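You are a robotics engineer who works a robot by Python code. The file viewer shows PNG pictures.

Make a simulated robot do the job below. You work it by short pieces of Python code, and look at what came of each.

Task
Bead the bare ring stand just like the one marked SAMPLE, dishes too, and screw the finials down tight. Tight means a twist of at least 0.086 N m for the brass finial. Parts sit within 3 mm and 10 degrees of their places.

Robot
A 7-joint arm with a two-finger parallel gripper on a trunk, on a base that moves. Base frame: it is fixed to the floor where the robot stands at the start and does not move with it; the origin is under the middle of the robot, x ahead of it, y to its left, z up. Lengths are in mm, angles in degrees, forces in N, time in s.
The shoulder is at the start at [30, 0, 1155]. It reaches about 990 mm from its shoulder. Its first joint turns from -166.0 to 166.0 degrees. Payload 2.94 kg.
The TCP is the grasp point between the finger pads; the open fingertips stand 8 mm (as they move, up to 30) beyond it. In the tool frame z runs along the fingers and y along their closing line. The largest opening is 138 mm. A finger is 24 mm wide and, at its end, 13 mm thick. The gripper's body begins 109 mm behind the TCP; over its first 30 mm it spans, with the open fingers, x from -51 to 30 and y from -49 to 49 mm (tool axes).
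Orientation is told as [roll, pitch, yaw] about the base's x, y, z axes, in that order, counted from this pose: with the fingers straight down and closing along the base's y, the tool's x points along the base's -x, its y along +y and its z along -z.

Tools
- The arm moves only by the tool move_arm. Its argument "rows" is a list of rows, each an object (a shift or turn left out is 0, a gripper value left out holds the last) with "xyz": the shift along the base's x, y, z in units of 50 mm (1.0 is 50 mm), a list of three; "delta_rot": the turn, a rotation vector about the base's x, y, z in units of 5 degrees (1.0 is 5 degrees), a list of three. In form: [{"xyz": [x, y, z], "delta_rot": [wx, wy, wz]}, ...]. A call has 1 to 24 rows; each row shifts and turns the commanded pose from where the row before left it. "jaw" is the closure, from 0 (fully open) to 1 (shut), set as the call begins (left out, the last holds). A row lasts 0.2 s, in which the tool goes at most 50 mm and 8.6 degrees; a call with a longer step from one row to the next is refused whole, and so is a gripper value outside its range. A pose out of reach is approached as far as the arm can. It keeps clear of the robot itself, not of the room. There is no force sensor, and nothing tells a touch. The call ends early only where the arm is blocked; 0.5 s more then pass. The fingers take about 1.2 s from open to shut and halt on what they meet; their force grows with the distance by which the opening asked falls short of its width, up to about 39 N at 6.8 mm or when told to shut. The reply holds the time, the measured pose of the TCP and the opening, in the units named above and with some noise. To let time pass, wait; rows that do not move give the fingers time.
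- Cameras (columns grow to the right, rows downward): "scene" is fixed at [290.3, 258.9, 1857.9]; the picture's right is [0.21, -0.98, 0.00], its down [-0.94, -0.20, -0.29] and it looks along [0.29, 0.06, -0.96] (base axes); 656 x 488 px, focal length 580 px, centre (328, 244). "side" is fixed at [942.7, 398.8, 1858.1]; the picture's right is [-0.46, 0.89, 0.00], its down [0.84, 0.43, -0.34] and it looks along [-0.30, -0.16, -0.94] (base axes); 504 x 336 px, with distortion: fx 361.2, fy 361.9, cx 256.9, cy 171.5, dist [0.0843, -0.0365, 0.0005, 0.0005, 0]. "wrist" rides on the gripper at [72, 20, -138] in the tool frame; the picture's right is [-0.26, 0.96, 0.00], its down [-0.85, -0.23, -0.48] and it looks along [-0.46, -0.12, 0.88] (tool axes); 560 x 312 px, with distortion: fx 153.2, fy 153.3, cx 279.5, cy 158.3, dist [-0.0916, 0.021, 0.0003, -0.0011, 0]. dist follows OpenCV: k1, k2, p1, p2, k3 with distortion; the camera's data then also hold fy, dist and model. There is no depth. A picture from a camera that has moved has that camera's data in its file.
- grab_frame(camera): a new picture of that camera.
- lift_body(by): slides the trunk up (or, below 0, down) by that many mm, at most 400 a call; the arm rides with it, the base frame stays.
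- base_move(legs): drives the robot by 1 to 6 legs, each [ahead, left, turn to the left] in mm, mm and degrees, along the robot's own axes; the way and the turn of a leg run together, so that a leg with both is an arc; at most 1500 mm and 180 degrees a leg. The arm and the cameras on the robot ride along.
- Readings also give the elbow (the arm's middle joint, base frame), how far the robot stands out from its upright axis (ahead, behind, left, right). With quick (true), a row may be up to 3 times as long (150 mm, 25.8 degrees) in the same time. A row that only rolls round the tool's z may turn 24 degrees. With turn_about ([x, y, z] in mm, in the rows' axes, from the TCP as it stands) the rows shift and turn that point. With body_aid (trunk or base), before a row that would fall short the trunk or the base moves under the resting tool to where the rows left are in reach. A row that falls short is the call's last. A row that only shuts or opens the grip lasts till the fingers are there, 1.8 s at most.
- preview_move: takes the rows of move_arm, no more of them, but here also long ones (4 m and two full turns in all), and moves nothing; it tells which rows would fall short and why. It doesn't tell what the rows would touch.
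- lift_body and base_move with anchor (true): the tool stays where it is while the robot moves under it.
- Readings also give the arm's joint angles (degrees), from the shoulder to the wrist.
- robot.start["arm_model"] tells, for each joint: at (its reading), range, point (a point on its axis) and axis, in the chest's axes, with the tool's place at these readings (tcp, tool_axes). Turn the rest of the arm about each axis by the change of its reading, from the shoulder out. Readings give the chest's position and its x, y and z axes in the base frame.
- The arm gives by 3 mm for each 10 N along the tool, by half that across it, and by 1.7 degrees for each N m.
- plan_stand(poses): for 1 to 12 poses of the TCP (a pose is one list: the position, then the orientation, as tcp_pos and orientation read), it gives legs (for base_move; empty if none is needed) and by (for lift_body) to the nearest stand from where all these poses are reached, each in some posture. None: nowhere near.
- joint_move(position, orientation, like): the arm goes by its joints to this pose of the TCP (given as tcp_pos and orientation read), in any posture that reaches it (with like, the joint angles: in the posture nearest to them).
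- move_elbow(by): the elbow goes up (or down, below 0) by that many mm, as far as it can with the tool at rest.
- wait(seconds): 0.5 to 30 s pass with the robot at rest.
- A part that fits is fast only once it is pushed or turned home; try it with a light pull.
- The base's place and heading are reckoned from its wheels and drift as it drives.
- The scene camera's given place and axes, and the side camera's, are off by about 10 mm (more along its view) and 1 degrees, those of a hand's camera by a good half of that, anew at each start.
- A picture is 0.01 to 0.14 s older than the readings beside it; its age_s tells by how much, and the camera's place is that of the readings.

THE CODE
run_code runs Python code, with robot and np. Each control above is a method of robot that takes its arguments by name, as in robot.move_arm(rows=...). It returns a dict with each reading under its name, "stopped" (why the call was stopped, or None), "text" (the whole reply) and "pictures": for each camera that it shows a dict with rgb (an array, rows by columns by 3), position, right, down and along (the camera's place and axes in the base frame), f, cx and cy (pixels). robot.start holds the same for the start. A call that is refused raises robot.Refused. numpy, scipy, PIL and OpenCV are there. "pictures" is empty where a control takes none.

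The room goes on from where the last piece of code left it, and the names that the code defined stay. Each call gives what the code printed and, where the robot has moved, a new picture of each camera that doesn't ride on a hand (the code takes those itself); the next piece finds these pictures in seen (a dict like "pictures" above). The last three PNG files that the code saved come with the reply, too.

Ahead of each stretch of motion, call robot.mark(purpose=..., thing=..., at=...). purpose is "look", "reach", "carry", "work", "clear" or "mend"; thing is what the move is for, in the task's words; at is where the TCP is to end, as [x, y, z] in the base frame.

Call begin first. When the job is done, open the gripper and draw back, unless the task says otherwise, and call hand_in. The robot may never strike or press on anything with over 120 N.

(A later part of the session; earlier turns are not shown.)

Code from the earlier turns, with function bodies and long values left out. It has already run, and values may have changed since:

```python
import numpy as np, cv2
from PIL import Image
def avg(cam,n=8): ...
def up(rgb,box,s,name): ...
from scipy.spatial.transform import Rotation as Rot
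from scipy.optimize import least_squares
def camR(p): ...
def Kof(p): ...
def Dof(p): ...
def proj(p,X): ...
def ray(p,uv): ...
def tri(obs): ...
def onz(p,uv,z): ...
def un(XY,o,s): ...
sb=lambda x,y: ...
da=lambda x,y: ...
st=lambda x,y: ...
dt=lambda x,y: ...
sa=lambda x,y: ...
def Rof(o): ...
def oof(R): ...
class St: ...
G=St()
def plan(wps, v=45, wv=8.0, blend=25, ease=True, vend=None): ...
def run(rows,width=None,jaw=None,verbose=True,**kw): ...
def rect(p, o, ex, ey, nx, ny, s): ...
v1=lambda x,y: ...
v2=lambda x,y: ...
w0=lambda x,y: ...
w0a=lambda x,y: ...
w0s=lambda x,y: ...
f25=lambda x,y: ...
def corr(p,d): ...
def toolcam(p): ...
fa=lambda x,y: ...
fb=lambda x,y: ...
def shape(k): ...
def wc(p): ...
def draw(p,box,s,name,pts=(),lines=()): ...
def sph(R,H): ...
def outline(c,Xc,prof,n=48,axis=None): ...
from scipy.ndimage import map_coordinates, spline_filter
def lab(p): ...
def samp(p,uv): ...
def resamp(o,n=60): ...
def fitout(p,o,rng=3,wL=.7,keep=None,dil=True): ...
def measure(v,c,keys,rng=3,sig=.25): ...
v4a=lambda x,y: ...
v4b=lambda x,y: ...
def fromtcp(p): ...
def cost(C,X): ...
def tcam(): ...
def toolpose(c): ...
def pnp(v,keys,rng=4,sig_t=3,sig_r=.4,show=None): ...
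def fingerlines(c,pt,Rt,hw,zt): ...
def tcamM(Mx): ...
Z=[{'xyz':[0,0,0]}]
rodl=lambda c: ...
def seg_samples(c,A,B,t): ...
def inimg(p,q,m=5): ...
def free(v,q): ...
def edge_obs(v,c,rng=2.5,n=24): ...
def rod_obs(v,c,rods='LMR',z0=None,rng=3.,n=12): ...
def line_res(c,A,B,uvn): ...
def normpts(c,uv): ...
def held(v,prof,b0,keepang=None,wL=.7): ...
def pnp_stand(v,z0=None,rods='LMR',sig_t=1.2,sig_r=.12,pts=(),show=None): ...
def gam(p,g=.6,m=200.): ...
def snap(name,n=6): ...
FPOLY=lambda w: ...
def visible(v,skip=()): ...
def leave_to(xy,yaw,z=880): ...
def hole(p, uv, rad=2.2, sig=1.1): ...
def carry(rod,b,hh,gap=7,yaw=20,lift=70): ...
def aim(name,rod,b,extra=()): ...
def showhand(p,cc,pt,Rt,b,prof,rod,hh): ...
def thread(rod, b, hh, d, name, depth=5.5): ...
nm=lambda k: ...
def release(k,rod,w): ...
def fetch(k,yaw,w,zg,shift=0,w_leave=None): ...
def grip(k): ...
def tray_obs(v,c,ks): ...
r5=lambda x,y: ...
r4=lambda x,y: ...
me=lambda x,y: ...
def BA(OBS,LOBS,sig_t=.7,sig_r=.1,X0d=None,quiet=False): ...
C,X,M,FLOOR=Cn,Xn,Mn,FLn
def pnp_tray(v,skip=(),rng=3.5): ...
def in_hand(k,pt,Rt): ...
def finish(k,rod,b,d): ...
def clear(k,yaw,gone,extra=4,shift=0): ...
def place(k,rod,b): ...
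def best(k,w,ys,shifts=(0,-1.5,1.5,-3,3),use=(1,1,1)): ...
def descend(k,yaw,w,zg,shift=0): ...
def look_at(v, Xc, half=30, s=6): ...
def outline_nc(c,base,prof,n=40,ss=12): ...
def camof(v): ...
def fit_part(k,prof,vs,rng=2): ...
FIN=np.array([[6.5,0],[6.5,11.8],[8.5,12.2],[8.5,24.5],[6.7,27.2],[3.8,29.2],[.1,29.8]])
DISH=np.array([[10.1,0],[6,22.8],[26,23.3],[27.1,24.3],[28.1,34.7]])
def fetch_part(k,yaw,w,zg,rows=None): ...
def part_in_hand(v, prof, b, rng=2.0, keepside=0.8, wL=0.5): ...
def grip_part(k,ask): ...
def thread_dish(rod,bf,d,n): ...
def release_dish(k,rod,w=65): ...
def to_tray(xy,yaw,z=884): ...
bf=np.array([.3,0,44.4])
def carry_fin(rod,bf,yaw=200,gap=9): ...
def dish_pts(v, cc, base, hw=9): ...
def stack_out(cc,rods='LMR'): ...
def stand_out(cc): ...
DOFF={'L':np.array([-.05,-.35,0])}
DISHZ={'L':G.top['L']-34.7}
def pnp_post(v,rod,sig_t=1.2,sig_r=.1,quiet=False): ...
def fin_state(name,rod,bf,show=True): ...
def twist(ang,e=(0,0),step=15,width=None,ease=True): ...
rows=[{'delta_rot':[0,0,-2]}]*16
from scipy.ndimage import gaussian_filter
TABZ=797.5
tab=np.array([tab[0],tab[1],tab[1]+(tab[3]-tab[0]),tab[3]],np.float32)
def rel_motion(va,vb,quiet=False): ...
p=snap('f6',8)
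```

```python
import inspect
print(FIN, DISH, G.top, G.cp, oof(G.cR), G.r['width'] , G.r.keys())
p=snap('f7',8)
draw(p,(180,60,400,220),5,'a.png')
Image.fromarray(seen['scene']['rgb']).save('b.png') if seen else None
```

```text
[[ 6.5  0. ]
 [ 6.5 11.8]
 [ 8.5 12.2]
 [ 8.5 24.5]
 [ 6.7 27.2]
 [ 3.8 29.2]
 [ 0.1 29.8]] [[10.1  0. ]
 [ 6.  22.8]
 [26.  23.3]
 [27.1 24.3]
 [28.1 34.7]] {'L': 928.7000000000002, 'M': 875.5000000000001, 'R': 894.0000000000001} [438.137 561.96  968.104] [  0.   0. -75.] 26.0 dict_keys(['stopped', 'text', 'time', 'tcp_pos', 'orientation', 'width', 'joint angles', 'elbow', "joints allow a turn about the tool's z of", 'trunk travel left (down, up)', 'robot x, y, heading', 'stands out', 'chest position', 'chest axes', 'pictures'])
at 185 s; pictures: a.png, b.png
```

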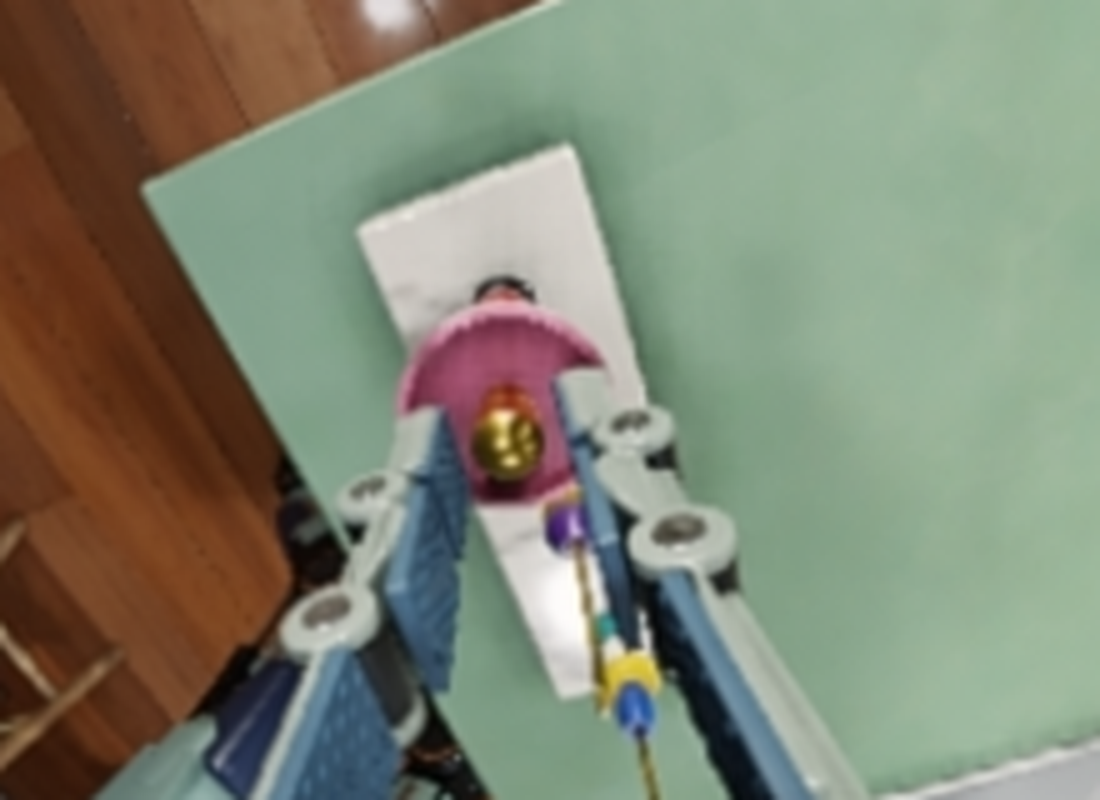

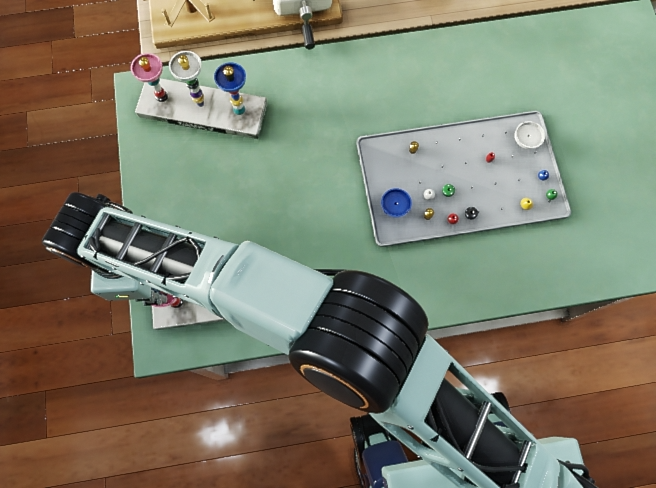

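```python
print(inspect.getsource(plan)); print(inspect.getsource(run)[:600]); print(G.r['text'])
print(bf, DISHZ, DOFF)
for v in ['f1','f2','f3','f4','f5','f6','f7']:
    if v in G.views:
        p=G.views[v]; print(v,p['cmd'].round(2),oof(p['cR']).round(1),p['width'], toolpose(p['cc'])[0].round(2) if 'cc' in p else None)
cc,pt,Rt=pnp_post('f7','L'); b2=part_in_hand('f7',FIN,np.array([0.3,0,45.7]))
```

```text
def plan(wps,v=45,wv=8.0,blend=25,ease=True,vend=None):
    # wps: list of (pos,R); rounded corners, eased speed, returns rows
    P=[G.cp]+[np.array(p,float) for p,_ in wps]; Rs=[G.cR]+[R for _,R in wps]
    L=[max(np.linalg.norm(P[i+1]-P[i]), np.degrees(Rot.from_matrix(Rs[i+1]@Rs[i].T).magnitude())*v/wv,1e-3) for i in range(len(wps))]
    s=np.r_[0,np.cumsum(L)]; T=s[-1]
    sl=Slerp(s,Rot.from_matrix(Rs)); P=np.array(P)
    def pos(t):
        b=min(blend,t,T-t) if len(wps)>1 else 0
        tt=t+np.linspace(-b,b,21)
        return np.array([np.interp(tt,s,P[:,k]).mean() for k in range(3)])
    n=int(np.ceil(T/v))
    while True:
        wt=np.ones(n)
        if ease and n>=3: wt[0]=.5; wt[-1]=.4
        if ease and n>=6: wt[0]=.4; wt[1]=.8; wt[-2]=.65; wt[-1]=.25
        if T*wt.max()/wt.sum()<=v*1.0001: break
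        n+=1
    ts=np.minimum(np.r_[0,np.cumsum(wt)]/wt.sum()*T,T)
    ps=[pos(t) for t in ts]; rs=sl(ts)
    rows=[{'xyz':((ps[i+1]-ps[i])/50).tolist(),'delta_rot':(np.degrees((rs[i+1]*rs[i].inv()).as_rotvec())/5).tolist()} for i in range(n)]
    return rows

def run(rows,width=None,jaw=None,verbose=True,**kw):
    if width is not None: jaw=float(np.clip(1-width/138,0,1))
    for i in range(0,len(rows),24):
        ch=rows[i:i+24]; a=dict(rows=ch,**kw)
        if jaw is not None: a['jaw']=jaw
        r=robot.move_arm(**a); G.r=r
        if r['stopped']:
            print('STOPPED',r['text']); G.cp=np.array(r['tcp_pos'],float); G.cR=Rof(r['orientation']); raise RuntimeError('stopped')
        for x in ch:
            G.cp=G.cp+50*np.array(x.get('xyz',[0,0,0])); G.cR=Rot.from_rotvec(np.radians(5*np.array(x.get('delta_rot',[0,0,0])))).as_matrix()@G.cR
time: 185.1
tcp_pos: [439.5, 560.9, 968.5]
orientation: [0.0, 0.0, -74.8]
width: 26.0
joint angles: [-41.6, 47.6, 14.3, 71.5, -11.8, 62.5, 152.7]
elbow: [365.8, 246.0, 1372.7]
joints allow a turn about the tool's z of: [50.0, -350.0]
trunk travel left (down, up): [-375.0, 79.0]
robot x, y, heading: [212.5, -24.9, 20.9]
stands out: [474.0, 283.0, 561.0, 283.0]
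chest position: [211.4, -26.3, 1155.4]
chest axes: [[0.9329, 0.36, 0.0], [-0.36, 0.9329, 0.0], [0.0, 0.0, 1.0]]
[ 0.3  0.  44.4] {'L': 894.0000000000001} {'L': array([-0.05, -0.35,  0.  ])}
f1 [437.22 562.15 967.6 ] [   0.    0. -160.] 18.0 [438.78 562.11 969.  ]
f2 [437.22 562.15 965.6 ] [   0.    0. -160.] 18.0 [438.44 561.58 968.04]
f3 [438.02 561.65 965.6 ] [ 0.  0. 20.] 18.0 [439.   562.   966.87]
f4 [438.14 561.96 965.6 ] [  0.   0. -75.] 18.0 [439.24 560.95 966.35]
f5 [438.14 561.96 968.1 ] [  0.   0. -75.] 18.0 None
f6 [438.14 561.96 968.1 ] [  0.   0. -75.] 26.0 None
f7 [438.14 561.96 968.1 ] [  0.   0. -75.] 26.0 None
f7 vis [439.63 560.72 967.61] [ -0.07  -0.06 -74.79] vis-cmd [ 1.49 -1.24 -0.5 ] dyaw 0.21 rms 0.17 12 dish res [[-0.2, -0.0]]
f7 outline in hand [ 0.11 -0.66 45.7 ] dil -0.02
at 185 s; pictures: none, as the robot has not moved
```

```python
def wind(ang,d=(0,0,0),width=None):
    # open-fingered roll; the small shift goes into the easing rows
    d=np.array(d,float); s=np.sign(ang); rest=abs(ang)-16; n=int(np.ceil(rest/23.5))
    rows=[{'xyz':(d/100).tolist(),'delta_rot':[0,0,s*8/5]}]+[{'delta_rot':[0,0,float(s*rest/n/5)]}]*n+[{'xyz':(d/100).tolist(),'delta_rot':[0,0,s*8/5]}]
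    return run(rows,width=width)
robot.mark(purpose='work',thing='brass finial',at=[438,562,965])
wind(335,(-.3,.3,-2.5))
bf=np.array([.3,0,43.2]); p,cc,pt,Rt=fin_state('f8','L',bf)
print(G.r["joints allow a turn about the tool's z of"]); print('rod in hand',(Rt.T@(X['rodL_top']-pt)).round(2))
```

```text
t 188.7 tcp [438.0, 559.8, 965.5] [0.0, 0.0, -99.4] w 26.0 err [ 0.2 -2.5 -0.1] q [-16.3, 68.4, 71.9, 71.4, -63.4, 81.2, -157.3] chest [211.3, -26.4, 1154.9]
f8 vis [439.69 561.59 965.46] [  0.05  -0.08 -99.38] vis-cmd [ 1.85 -0.67 -0.14] dyaw 0.62 rms 0.29 5 dish res [[0.0, -0.0]]
f8 outline in hand [-0.62 -0.97 43.2 ] dil 0.06
  foot - rod top [ 1.06 -0.24 -4.64] foot above dish floor 2.57 q7 -157.3 w 26.0
[360.0, -10.0]
rod in hand [ 0.36 -1.08 38.55]
at 189 s; pictures: scene, side, a.png
```

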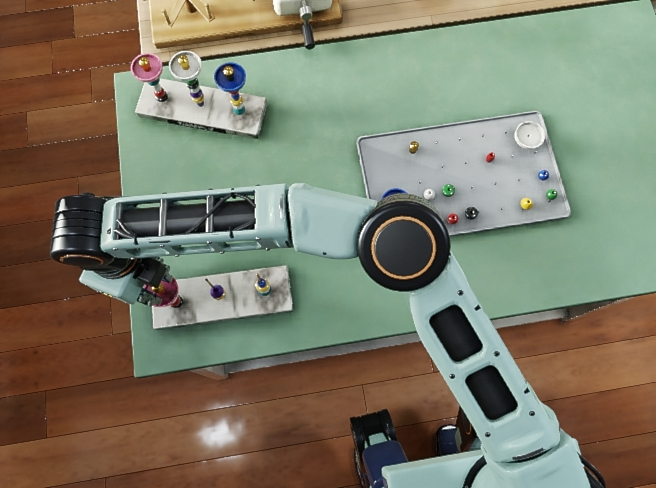

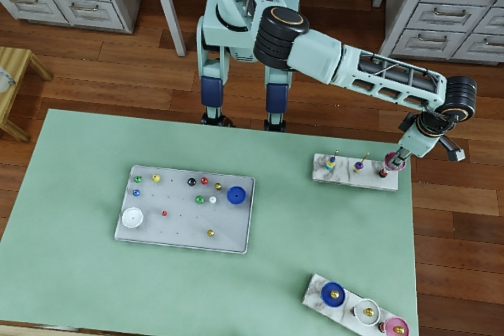

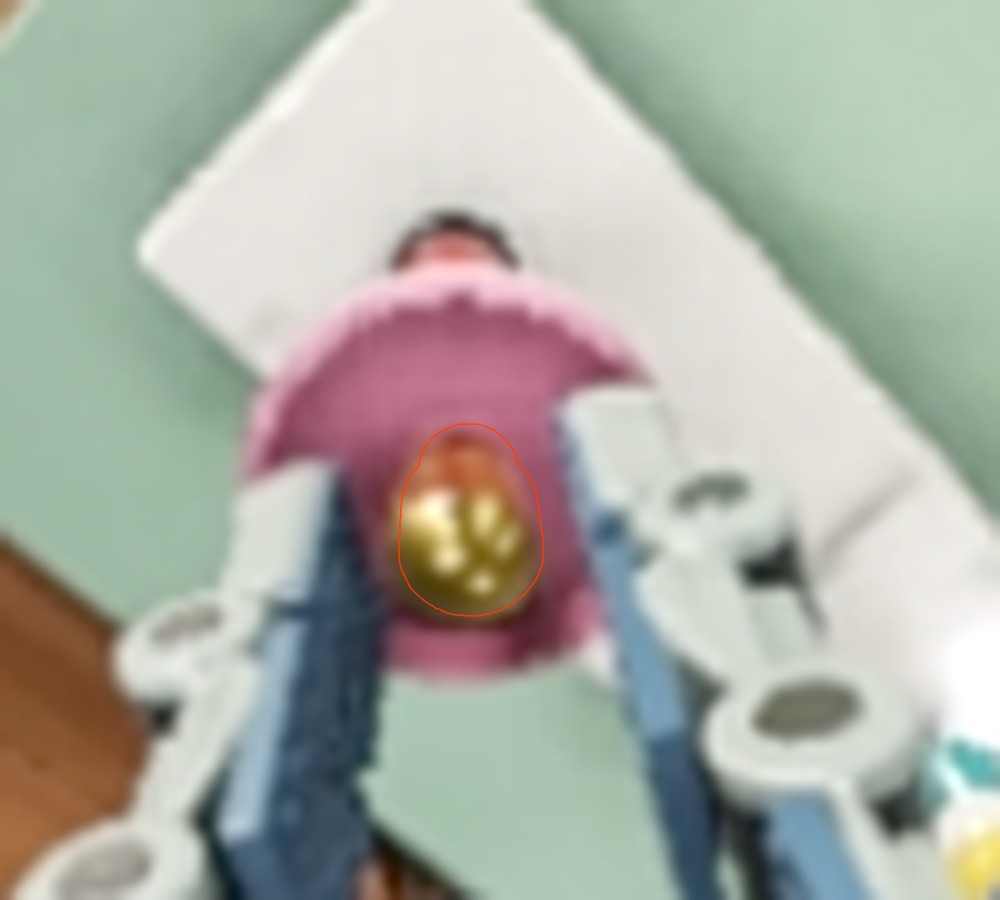

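```python
print(G.r['elbow'])
run(plan([(G.cp+[-.9,-.4,-.3],G.cR)]))
run(Z,width=15.5)
bf=np.array([.2,0,43.2]); p,cc,pt,Rt=fin_state('f9','L',bf,False)
twist(-165,step=21)
p,cc,pt,Rt=fin_state('f10','L',bf); print(G.r['elbow'],G.r["joints allow a turn about the tool's z of"])
```

```text
[489.3, 216.3, 1279.4]
t 189.1 tcp [438.4, 561.2, 966.0] [0.0, 0.0, -99.7] w 26.0 err [ 1.5 -0.7  0.7] q [-16.4, 68.3, 71.9, 71.6, -63.4, 81.1, -156.9] chest [211.4, -26.3, 1154.9]
t 189.7 tcp [438.4, 561.2, 966.0] [0.0, 0.0, -99.7] w 18.0 err [ 1.5 -0.7  0.7] q [-16.4, 68.3, 71.9, 71.6, -63.4, 81.0, -156.9] chest [211.4, -26.3, 1154.9]
f9 vis [438.82 561.7  965.65] [  0.05   0.05 -99.65] vis-cmd [ 1.88 -0.16  0.35] dyaw 0.35 rms 0.17 5 dish res [[-0.0, -0.0]]
f9 outline in hand [-0.64 -0.17 43.2 ] dil 0.04
  foot - rod top [ 0.2  -0.13 -4.45] foot above dish floor 2.76 q7 -156.9 w 18.0
t 192.6 tcp [438.6, 561.7, 965.6] [0.1, -0.2, 95.0] w 18.0 err [ 1.7 -0.2  0.3] yaw err 0.0 q [-23.8, 56.3, 48.5, 72.0, -41.5, 69.1, -0.6] chest [211.7, -25.0, 1156.0]
f10 vis [438.54 561.28 965.26] [ 0.26 -0.07 95.07] vis-cmd [ 1.6  -0.58 -0.05] dyaw 0.07 rms 0.31 66 dish res [[0.0, -0.0]]
f10 outline in hand [-0.59 -0.05 43.2 ] dil -0.06
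  foot - rod top [-0.34 -0.94 -4.84] foot above dish floor 2.36 q7 -0.6 w 18.0
[441.0, 222.5, 1337.7] [220.0, -180.0]
at 193 s; pictures: scene, side, a.png
```

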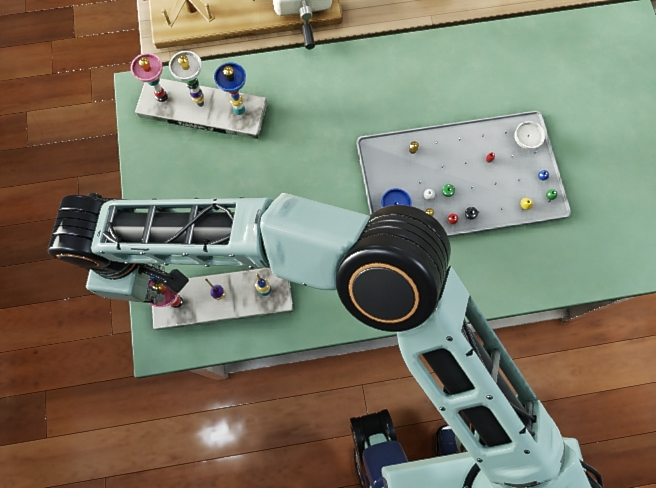

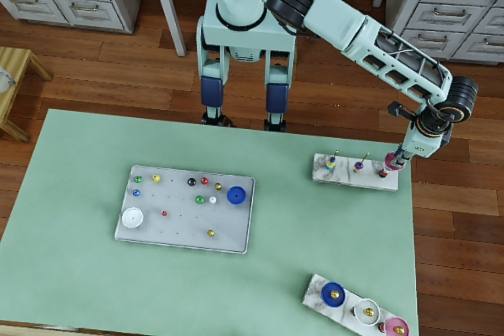

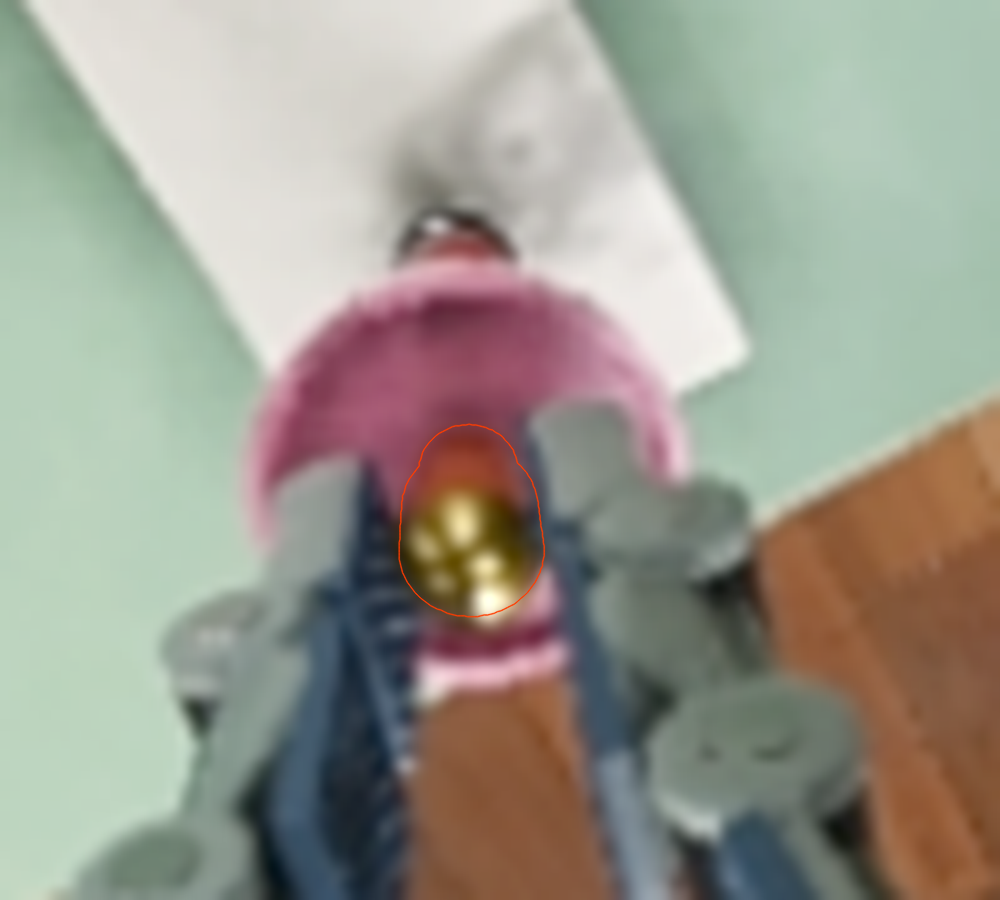

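```python
def screw(ang,dz=0,step=21):
    s=np.sign(ang); rest=abs(ang)-16; n=int(np.ceil(rest/step))
    e={'xyz':[0,0,dz/100],'delta_rot':[0,0,s*8/5]}
    return run([e]+[{'delta_rot':[0,0,float(s*rest/n/5)]}]*n+[e])
screw(-75,-.5)
p,cc,pt,Rt=fin_state('f11','L',bf,False); rel_motion('f3','f11')
if abs((oof(Rt)[2]-oof(G.cR)[2]+180)%360-180)>1: raise RuntimeError('look')
screw(-95,-.4)
p,cc,pt,Rt=fin_state('f12','L',bf); rel_motion('f4','f12'); print(G.r['elbow'],G.r["joints allow a turn about the tool's z of"])
```

```text
t 194.0 tcp [438.7, 561.5, 965.5] [0.2, 0.0, 19.9] w 18.0 err [ 1.8 -0.4  0.7] q [-31.0, 51.3, 33.6, 72.1, -28.4, 64.6, 67.7] chest [211.8, -25.4, 1156.1]
f11 vis [438.06 562.15 964.61] [ 0.12 -0.02 19.93] vis-cmd [ 1.12  0.29 -0.2 ] dyaw -0.07 rms 0.14 71 dish res [[-0.1, 0.1]]
f11 outline in hand [-0.3  -0.15 43.2 ] dil -0.13
  foot - rod top [-0.85  0.12 -5.49] foot above dish floor 1.71 q7 67.7 w 18.0
f3 -> f11 moved [-0.66 -0.1  -2.49] turned [-0.152 -0.139 -0.343] n 6806 res 0.0088
t 195.5 tcp [437.7, 561.7, 964.3] [0.2, 0.0, -75.0] w 18.0 err [ 0.8 -0.2 -0.1] q [-41.6, 47.6, 14.5, 72.1, -12.3, 61.7, 153.4] chest [211.8, -25.9, 1154.8]
f12 vis [438.97 561.4  964.19] [  0.16  -0.02 -74.98] vis-cmd [ 2.03 -0.46 -0.21] dyaw 0.02 rms 0.17 12 dish res [[-0.2, 0.0]]
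f12 outline in hand [-0.6   0.03 43.2 ] dil -0.06
  foot - rod top [ 0.33 -0.45 -5.91] foot above dish floor 1.29 q7 153.4 w 18.0
f4 -> f12 moved [-0.43  0.28 -2.15] turned [ 0.272 -0.238 -0.074] n 8810 res 0.0083
[363.0, 247.5, 1373.1] [50.0, -350.0]
at 195 s; pictures: scene, side, a.png
```

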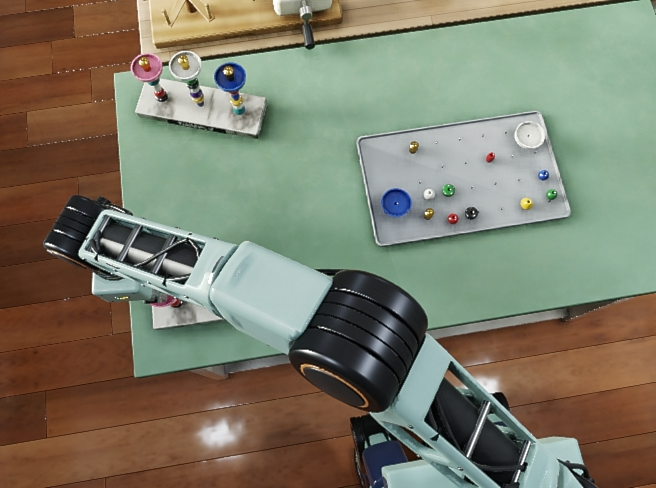

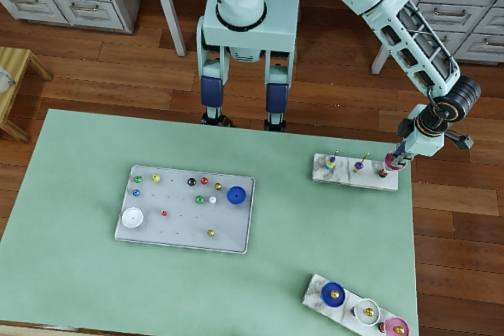

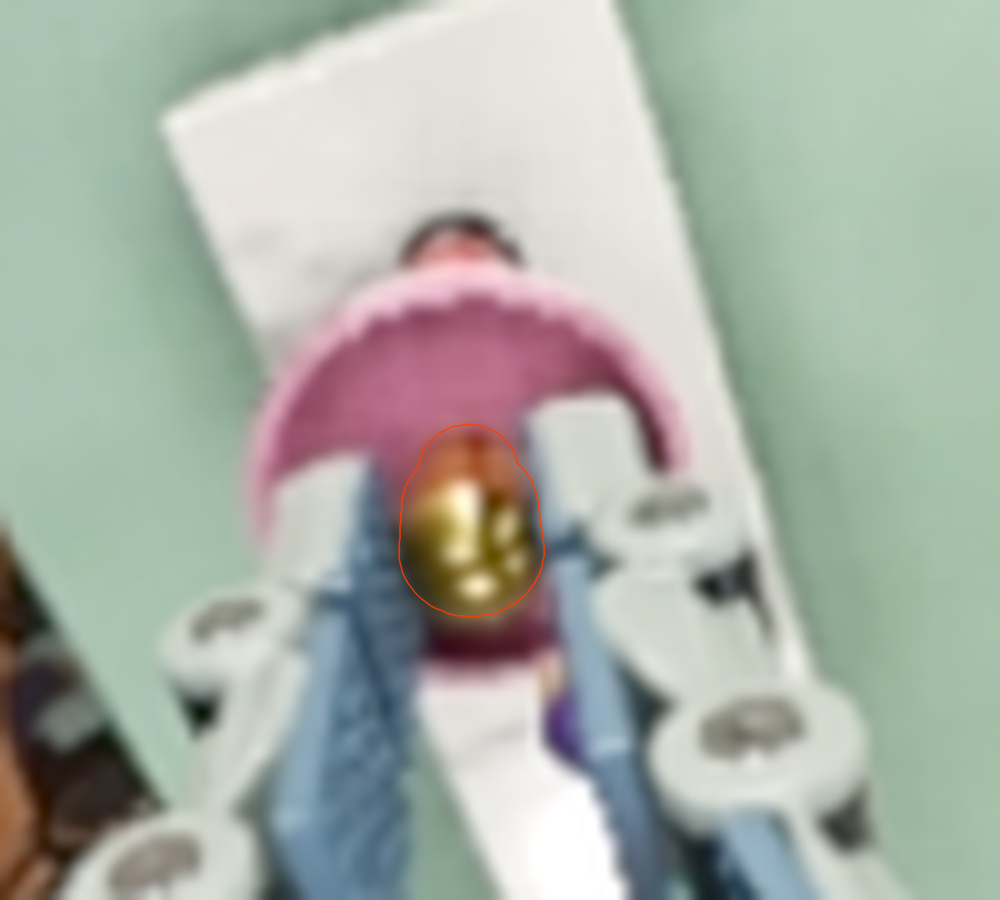

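```python
screw(-40,-.2)
p,cc,pt,Rt=fin_state('f13','L',bf,False)
run(Z,width=26); p=snap('f14',8); rel_motion('f13','f14')
draw(gam(p,.7,230),(235,95,335,185),10,'a.png',[],[outline_nc(tcam(),bf,FIN*[1,-1])]); part_in_hand('f14',FIN,bf)
print(G.r['elbow'],G.r["joints allow a turn about the tool's z of"])
```

```text
t 196.7 tcp [437.7, 561.7, 964.4] [-0.3, 0.1, -115.0] w 18.0 err [ 0.8 -0.2  0.2] q [-65.0, 49.4, -26.5, 72.1, 22.6, 63.3, 172.6] chest [211.6, -26.1, 1154.6]
f13 vis [438.83 561.9  964.91] [  -0.25    0.11 -114.89] vis-cmd [1.89 0.04 0.71] dyaw 0.11 rms 0.1 31 dish res [[0.1, -0.1]]
f13 outline in hand [-0.66 -0.16 43.2 ] dil 0.06
  foot - rod top [ 0.07  0.19 -5.19] foot above dish floor 2.02 q7 172.6 w 18.0
t 197.9 tcp [437.4, 561.5, 963.9] [0.1, -0.3, -114.8] w 26.2 err [ 0.5 -0.4 -0.3] q [-65.0, 49.8, -26.5, 71.5, 22.2, 64.0, 173.0] chest [211.5, -26.2, 1154.7]
f13 -> f14 moved [-0.47 -0.18 -0.62] turned [-0.591 -0.182  0.108] n 8975 res 0.011
f14 outline in hand [-0.27  0.04 43.2 ] dil 0.11
[273.2, 277.1, 1363.8] [10.0, -360.0]
at 198 s; pictures: scene, side, a.png
```

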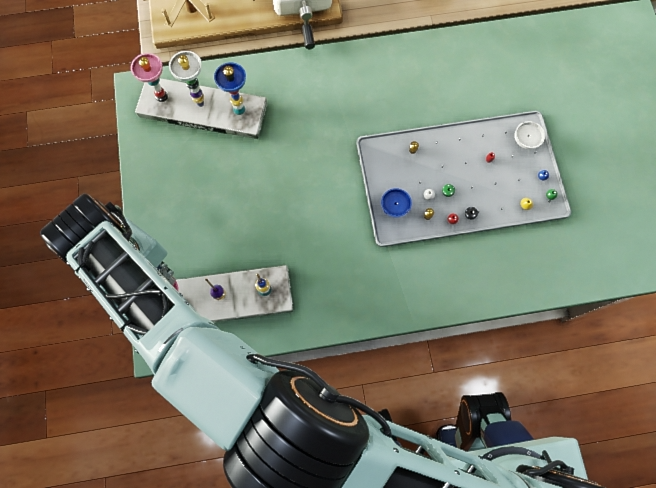

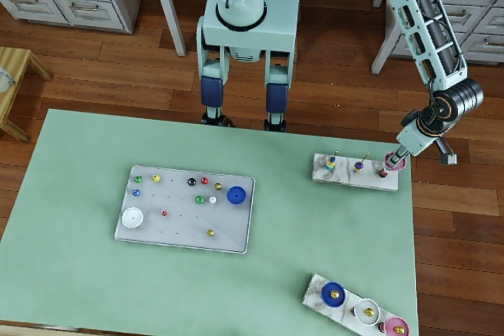

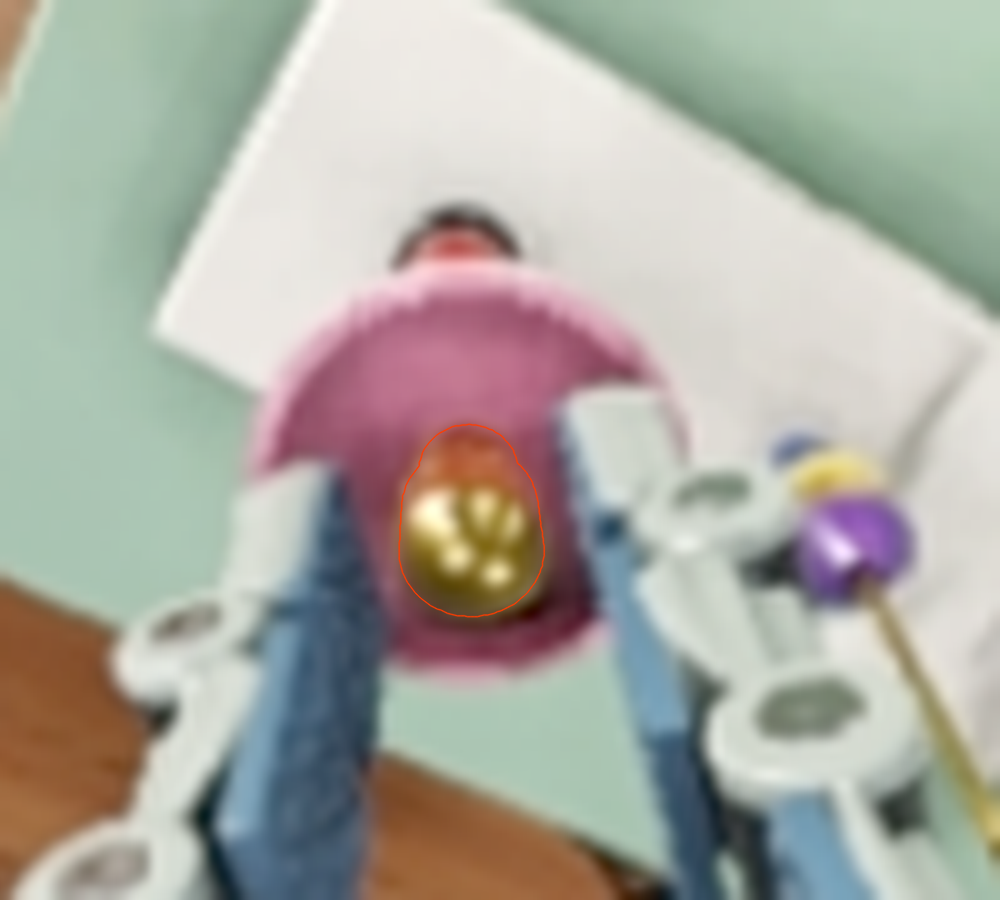

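```python
wind(335,(.2,.2,-.4))
p,cc,pt,Rt=fin_state('f15','L',bf); print(G.r['elbow'],G.r["joints allow a turn about the tool's z of"])
```

```text
t 201.5 tcp [437.0, 560.9, 964.5] [0.0, 0.1, -139.3] w 26.2 err [-0.1 -1.2  0.7] q [-26.2, 54.4, 43.7, 72.1, -37.5, 67.6, -128.1] chest [211.5, -26.2, 1154.7]
f15 vis [438.41 561.33 964.44] [   0.14    0.14 -139.2 ] vis-cmd [ 1.27 -0.73  0.63] dyaw 0.8 rms 0.16 45 dish res [[0.3, -0.2]]
f15 outline in hand [ 0.38 -0.67 43.2 ] dil -0.08
  foot - rod top [ 0.01 -0.61 -5.66] foot above dish floor 1.54 q7 -128.1 w 26.2
[427.1, 221.8, 1344.6] [350.0, -50.0]
at 202 s; pictures: scene, side, a.png
```

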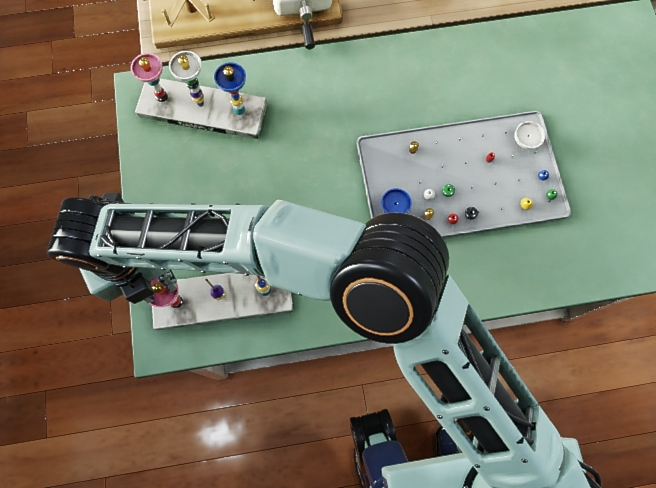

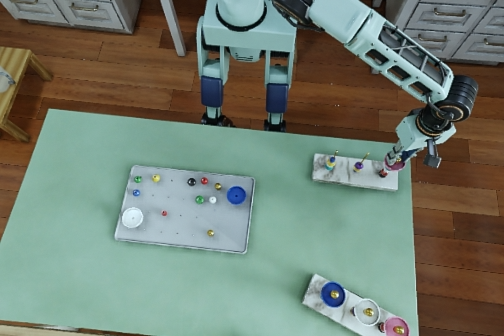

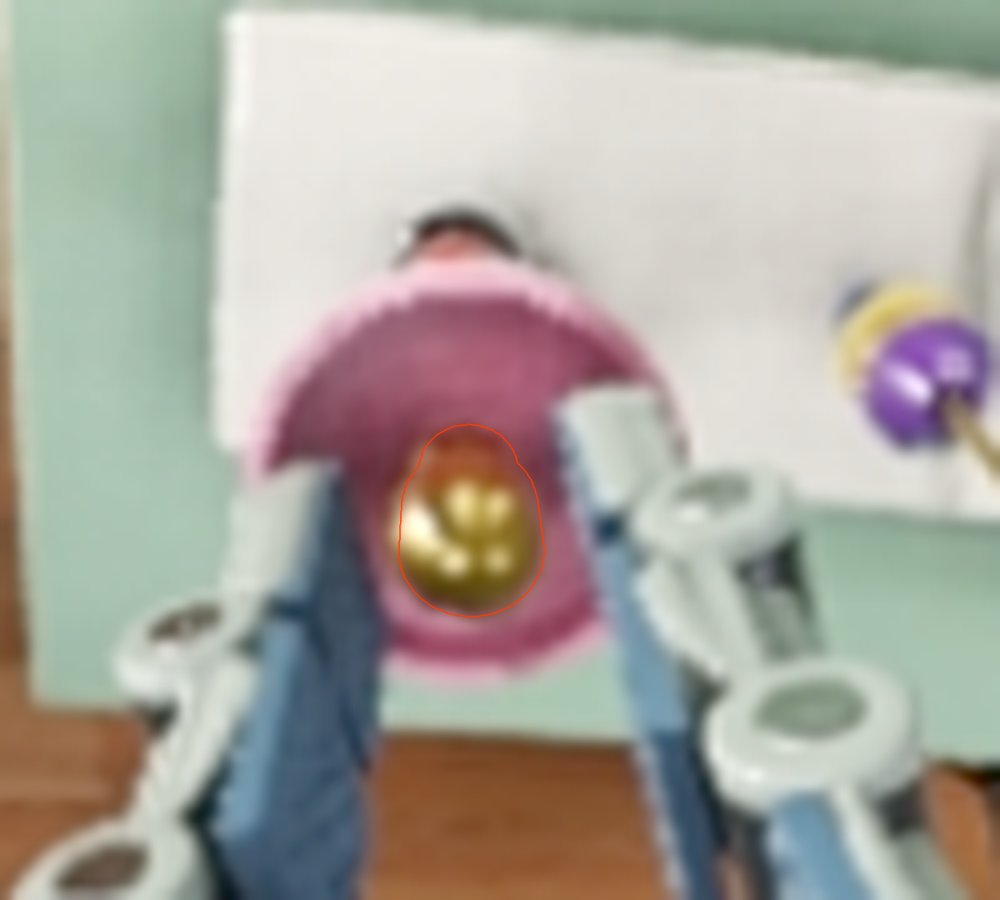

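```python
import io,contextlib
def quiet(f,*a,**k):
    with contextlib.redirect_stdout(io.StringIO()): return f(*a,**k)
def status(name,rod):
    p=snap(name,8); cc,pt,Rt=quiet(pnp_post,name,rod); b2=quiet(part_in_hand,name,FIN,bf); yc=oof(G.cR)[2]
    w=lambda a:(a+180)%360-180
    dv=w(oof(Rt)[2]-yc); dr=w(p['ori'][2]-yc)
    print(name,'yaw',round(yc),'lag vis %.2f read %.2f'%(dv,dr),'z',pt[2].round(2),'vis-cmd',(pt-G.cp).round(2),'tilt',oof(Rt)[:2].round(2),'fin',b2[:2].round(2),'w',G.r['width'],'n',len(p['lobs']),'q7',G.r['joint angles'][6])
    return dv,dr,pt
run(plan([(G.cp+[0,.4,-.5],G.cR)]),width=15.5)
status('f16','L')
for i in range(10):
    run([{'delta_rot':[0,0,-14/5]},{'delta_rot':[0,0,-8/5],'xyz':[0,0,-.1/50]},{'delta_rot':[0,0,-8/5]}],verbose=False)
    dv,dr,pt=status('f%d'%(17+i),'L')
    if abs(dv-dr)>1. or dr>1.2: break
draw(gam(G.views['f%d'%(17+i)],.7,230),(235,95,335,185),10,'a.png',[],[outline_nc(tcam(),bf,FIN*[1,-1])]); print(G.r['time'])
```

```text
t 202.1 tcp [437.1, 561.3, 964.5] [0.1, 0.1, -139.8] w 17.9 err [-0.  -1.2  1.2] q [-26.3, 54.4, 43.5, 71.9, -37.4, 67.7, -127.6] chest [211.6, -26.4, 1154.7]
f16 yaw -140 lag vis 0.23 read 0.15 z 964.33 vis-cmd [ 1.37 -0.78  1.03] tilt [0.17 0.13] fin [-0.17 -0.27] w 17.9 n 47 q7 -127.6
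f17 yaw -170 lag vis 0.30 read 0.14 z 964.8 vis-cmd [ 1.85 -0.42  1.59] tilt [0.09 0.04] fin [-0.22 -0.  ] w 17.9 n 48 q7 -100.5
f18 yaw 160 lag vis 0.19 read 0.15 z 965.04 vis-cmd [ 1.84 -0.76  1.93] tilt [ 0.02 -0.14] fin [-0.18 -0.01] w 17.9 n 47 q7 -73.5
f19 yaw 130 lag vis 0.37 read 0.18 z 963.63 vis-cmd [ 1.45 -0.56  0.63] tilt [0.26 0.17] fin [-0.38 -0.47] w 17.9 n 46 q7 -46.7
f20 yaw 100 lag vis 0.28 read 0.03 z 963.24 vis-cmd [ 1.05 -1.04  0.34] tilt [ 0.   -0.19] fin [-0.5  -0.07] w 17.9 n 51 q7 -19.8
f21 yaw 70 lag vis 0.32 read 0.21 z 963.87 vis-cmd [ 1.31 -0.53  1.07] tilt [-0.04  0.13] fin [-0.26  0.26] w 17.9 n 73 q7 6.9
f22 yaw 40 lag vis 0.17 read 0.06 z 963.22 vis-cmd [ 0.93 -0.32  0.51] tilt [-0.3 -0.2] fin [-0.41  0.08] w 17.9 n 73 q7 34.0
f23 yaw 10 lag vis 0.27 read 0.14 z 963.06 vis-cmd [ 1.25 -0.33  0.46] tilt [ 0.12 -0.16] fin [-0.36 -0.17] w 17.9 n 70 q7 60.4
f24 yaw -20 lag vis 0.16 read 0.13 z 962.79 vis-cmd [ 1.52 -0.69  0.28] tilt [ 0.32 -0.19] fin [-0.55 -0.11] w 17.9 n 31 q7 87.3
f25 yaw -50 lag vis 0.27 read 0.25 z 962.32 vis-cmd [ 2.08 -0.59 -0.08] tilt [-0.09  0.17] fin [-0.51 -0.06] w 17.9 n 11 q7 113.7
f26 yaw -80 lag vis 0.26 read 0.25 z 962.61 vis-cmd [ 1.9  -1.22  0.31] tilt [-0.11 -0.24] fin [-0.85 -0.02] w 17.9 n 13 q7 140.8
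211.5
at 211 s; pictures: scene, side, a.png
```

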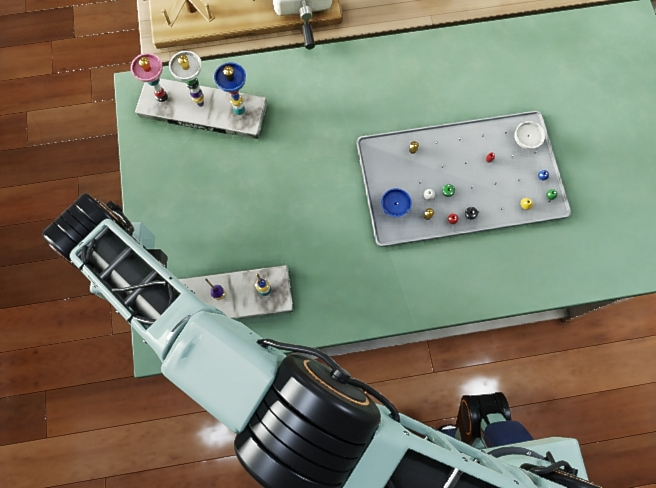

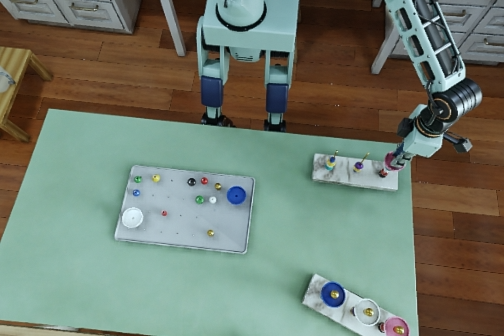

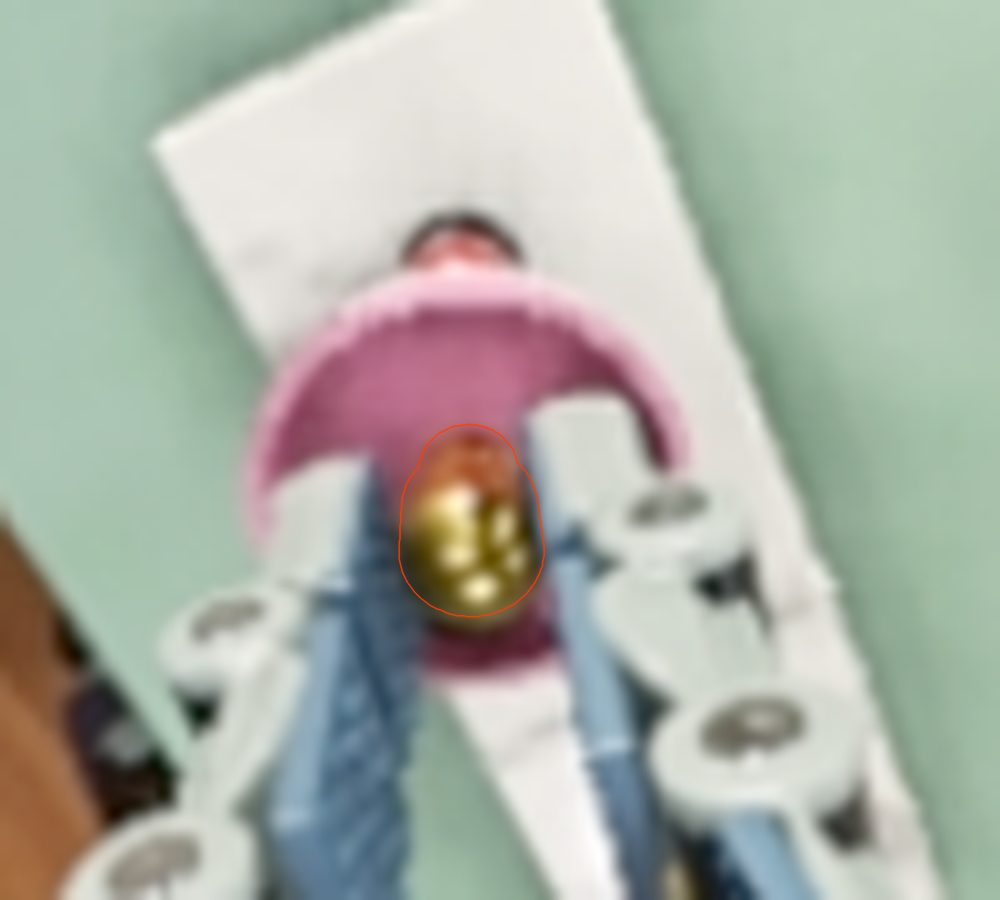

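```python
def fin_height(v,rod,z0):
    p=G.views[v]; cc=p.get('cc')
    if cc is None: cc=quiet(pnp_post,v,rod)[0]
    ax=X['rod%s_top'%rod][:2]; base=np.r_[ax,z0]
    o=outline_nc(cc,base,FIN); x,s=fitout(p,o,2.,wL=.5)
    mid=base+[0,0,18]; u0=proj(cc,mid)[0]; uz=proj(cc,mid+[0,0,1])[0]-u0
    return z0+x[:2]@uz/(uz@uz), x[:2]@np.array([-uz[1],uz[0]])/np.linalg.norm(uz), x[2]
cum={'f1':0,'f2':0,'f3':180,'f4':275,'f5':275,'f6':275,'f7':275,'f8':275,'f9':275,'f10':440,'f11':515,'f12':610,'f13':650,'f14':650,'f15':650,'f16':650}
for i in range(10): cum['f%d'%(17+i)]=680+30*i
for v,a in cum.items():
    z,sd,dl=fin_height(v,'L',921.); print(v,a,'yaw',round(oof(G.views[v]['cR'])[2]),'foot z %.2f side %.2f dil %.2f'%(z,sd,dl))
ims=[draw(gam(G.views['f%d'%i],.6,230),(268,133,298,163),10,None) for i in range(15,27)]
Image.fromarray(np.vstack([np.hstack(ims[i:i+4]) for i in(0,4,8)])).save('a.png')
```

```text
f1 0 yaw -160 foot z 923.80 side 0.46 dil -0.15
f2 0 yaw -160 foot z 923.09 side 0.14 dil -0.17
f3 180 yaw 20 foot z 922.50 side 0.10 dil 0.06
f4 275 yaw -75 foot z 923.99 side 0.03 dil -0.05
f5 275 yaw -75 foot z 924.20 side 0.11 dil -0.03
f6 275 yaw -75 foot z 925.00 side -0.26 dil -0.04
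f7 275 yaw -75 foot z 924.97 side -0.23 dil -0.03
f8 275 yaw -100 foot z 924.29 side -0.04 dil -0.01
f9 275 yaw -100 foot z 924.43 side 0.22 dil 0.06
f10 440 yaw 95 foot z 921.98 side -0.28 dil -0.23
f11 515 yaw 20 foot z 920.66 side -0.02 dil -0.05
f12 610 yaw -75 foot z 923.47 side -0.08 dil -0.07
f13 650 yaw -115 foot z 923.05 side 0.25 dil -0.05
f14 650 yaw -115 foot z 923.19 side -0.11 dil 0.00
f15 650 yaw -140 foot z 921.91 side 0.20 dil -0.10
f16 650 yaw -140 foot z 922.38 side 0.03 dil -0.22
f17 680 yaw -170 foot z 921.34 side 0.57 dil -0.06
f18 710 yaw 160 foot z 921.80 side 0.30 dil -0.16
f19 740 yaw 130 foot z 921.95 side 0.18 dil -0.23
f20 770 yaw 100 foot z 920.34 side -0.24 dil -0.20
f21 800 yaw 70 foot z 920.80 side -0.20 dil -0.20
f22 830 yaw 40 foot z 920.16 side -0.02 dil -0.13
f23 860 yaw 10 foot z 920.14 side 0.23 dil -0.15
f24 890 yaw -20 foot z 921.20 side 0.73 dil -0.16
f25 920 yaw -50 foot z 920.91 side -0.13 dil -0.13
f26 950 yaw -80 foot z 923.11 side -0.14 dil -0.10
at 211 s; pictures: a.png
```

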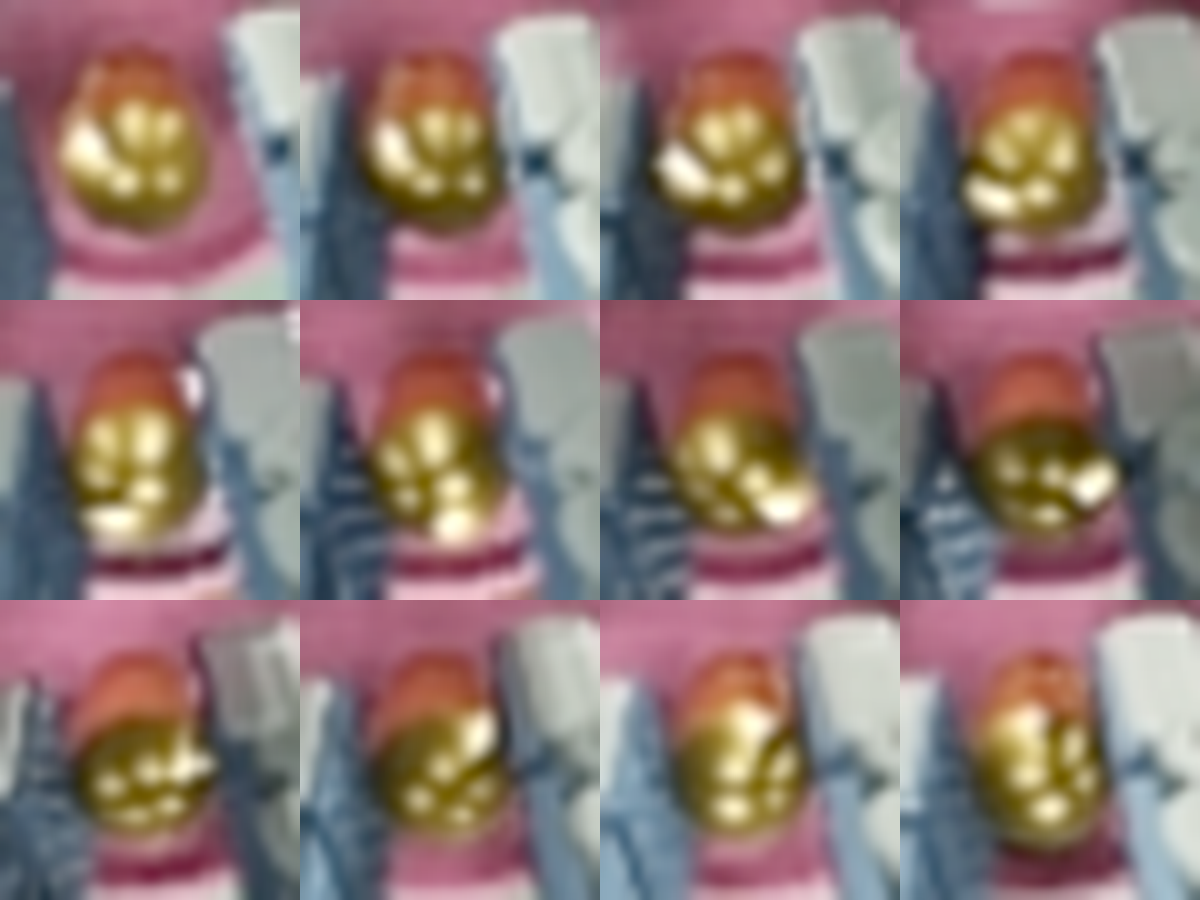

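```python
snap('f27',12); rel_motion('f26','f27')
q0=G.r['joint angles']
run(Z,width=26); p=snap('f28',12); rel_motion('f27','f28')
print(np.array(G.r['joint angles'])-q0, G.views['f27']['ori'].round(2), G.views['f28']['ori'].round(2))
print(fin_height('f28','L',921.))
```

```text
f26 -> f27 moved [-0.  0.  0.] turned [0. 0. 0.] n 8875 res 0.0009
t 212.2 tcp [437.0, 561.7, 962.1] [-0.1, 0.2, -79.8] w 25.1 err [-0.1 -0.8 -0.2] q [-61.5, 48.6, -20.2, 71.9, 17.3, 62.3, 140.6] chest [212.3, -27.0, 1155.6]
f27 -> f28 moved [-0.58  0.35 -0.62] turned [ 0.372  0.1   -0.123] n 8884 res 0.0082
[ 0.1 -0.4  0.1  0.7  0.3 -0.8 -0.2] [ -0.15  -0.22 -79.75] [ -0.17   0.17 -79.83]
(np.float64(923.124064609391), np.float64(-0.2556745207415521), np.float64(-0.043160619282403515))
at 212 s; pictures: scene, side
```

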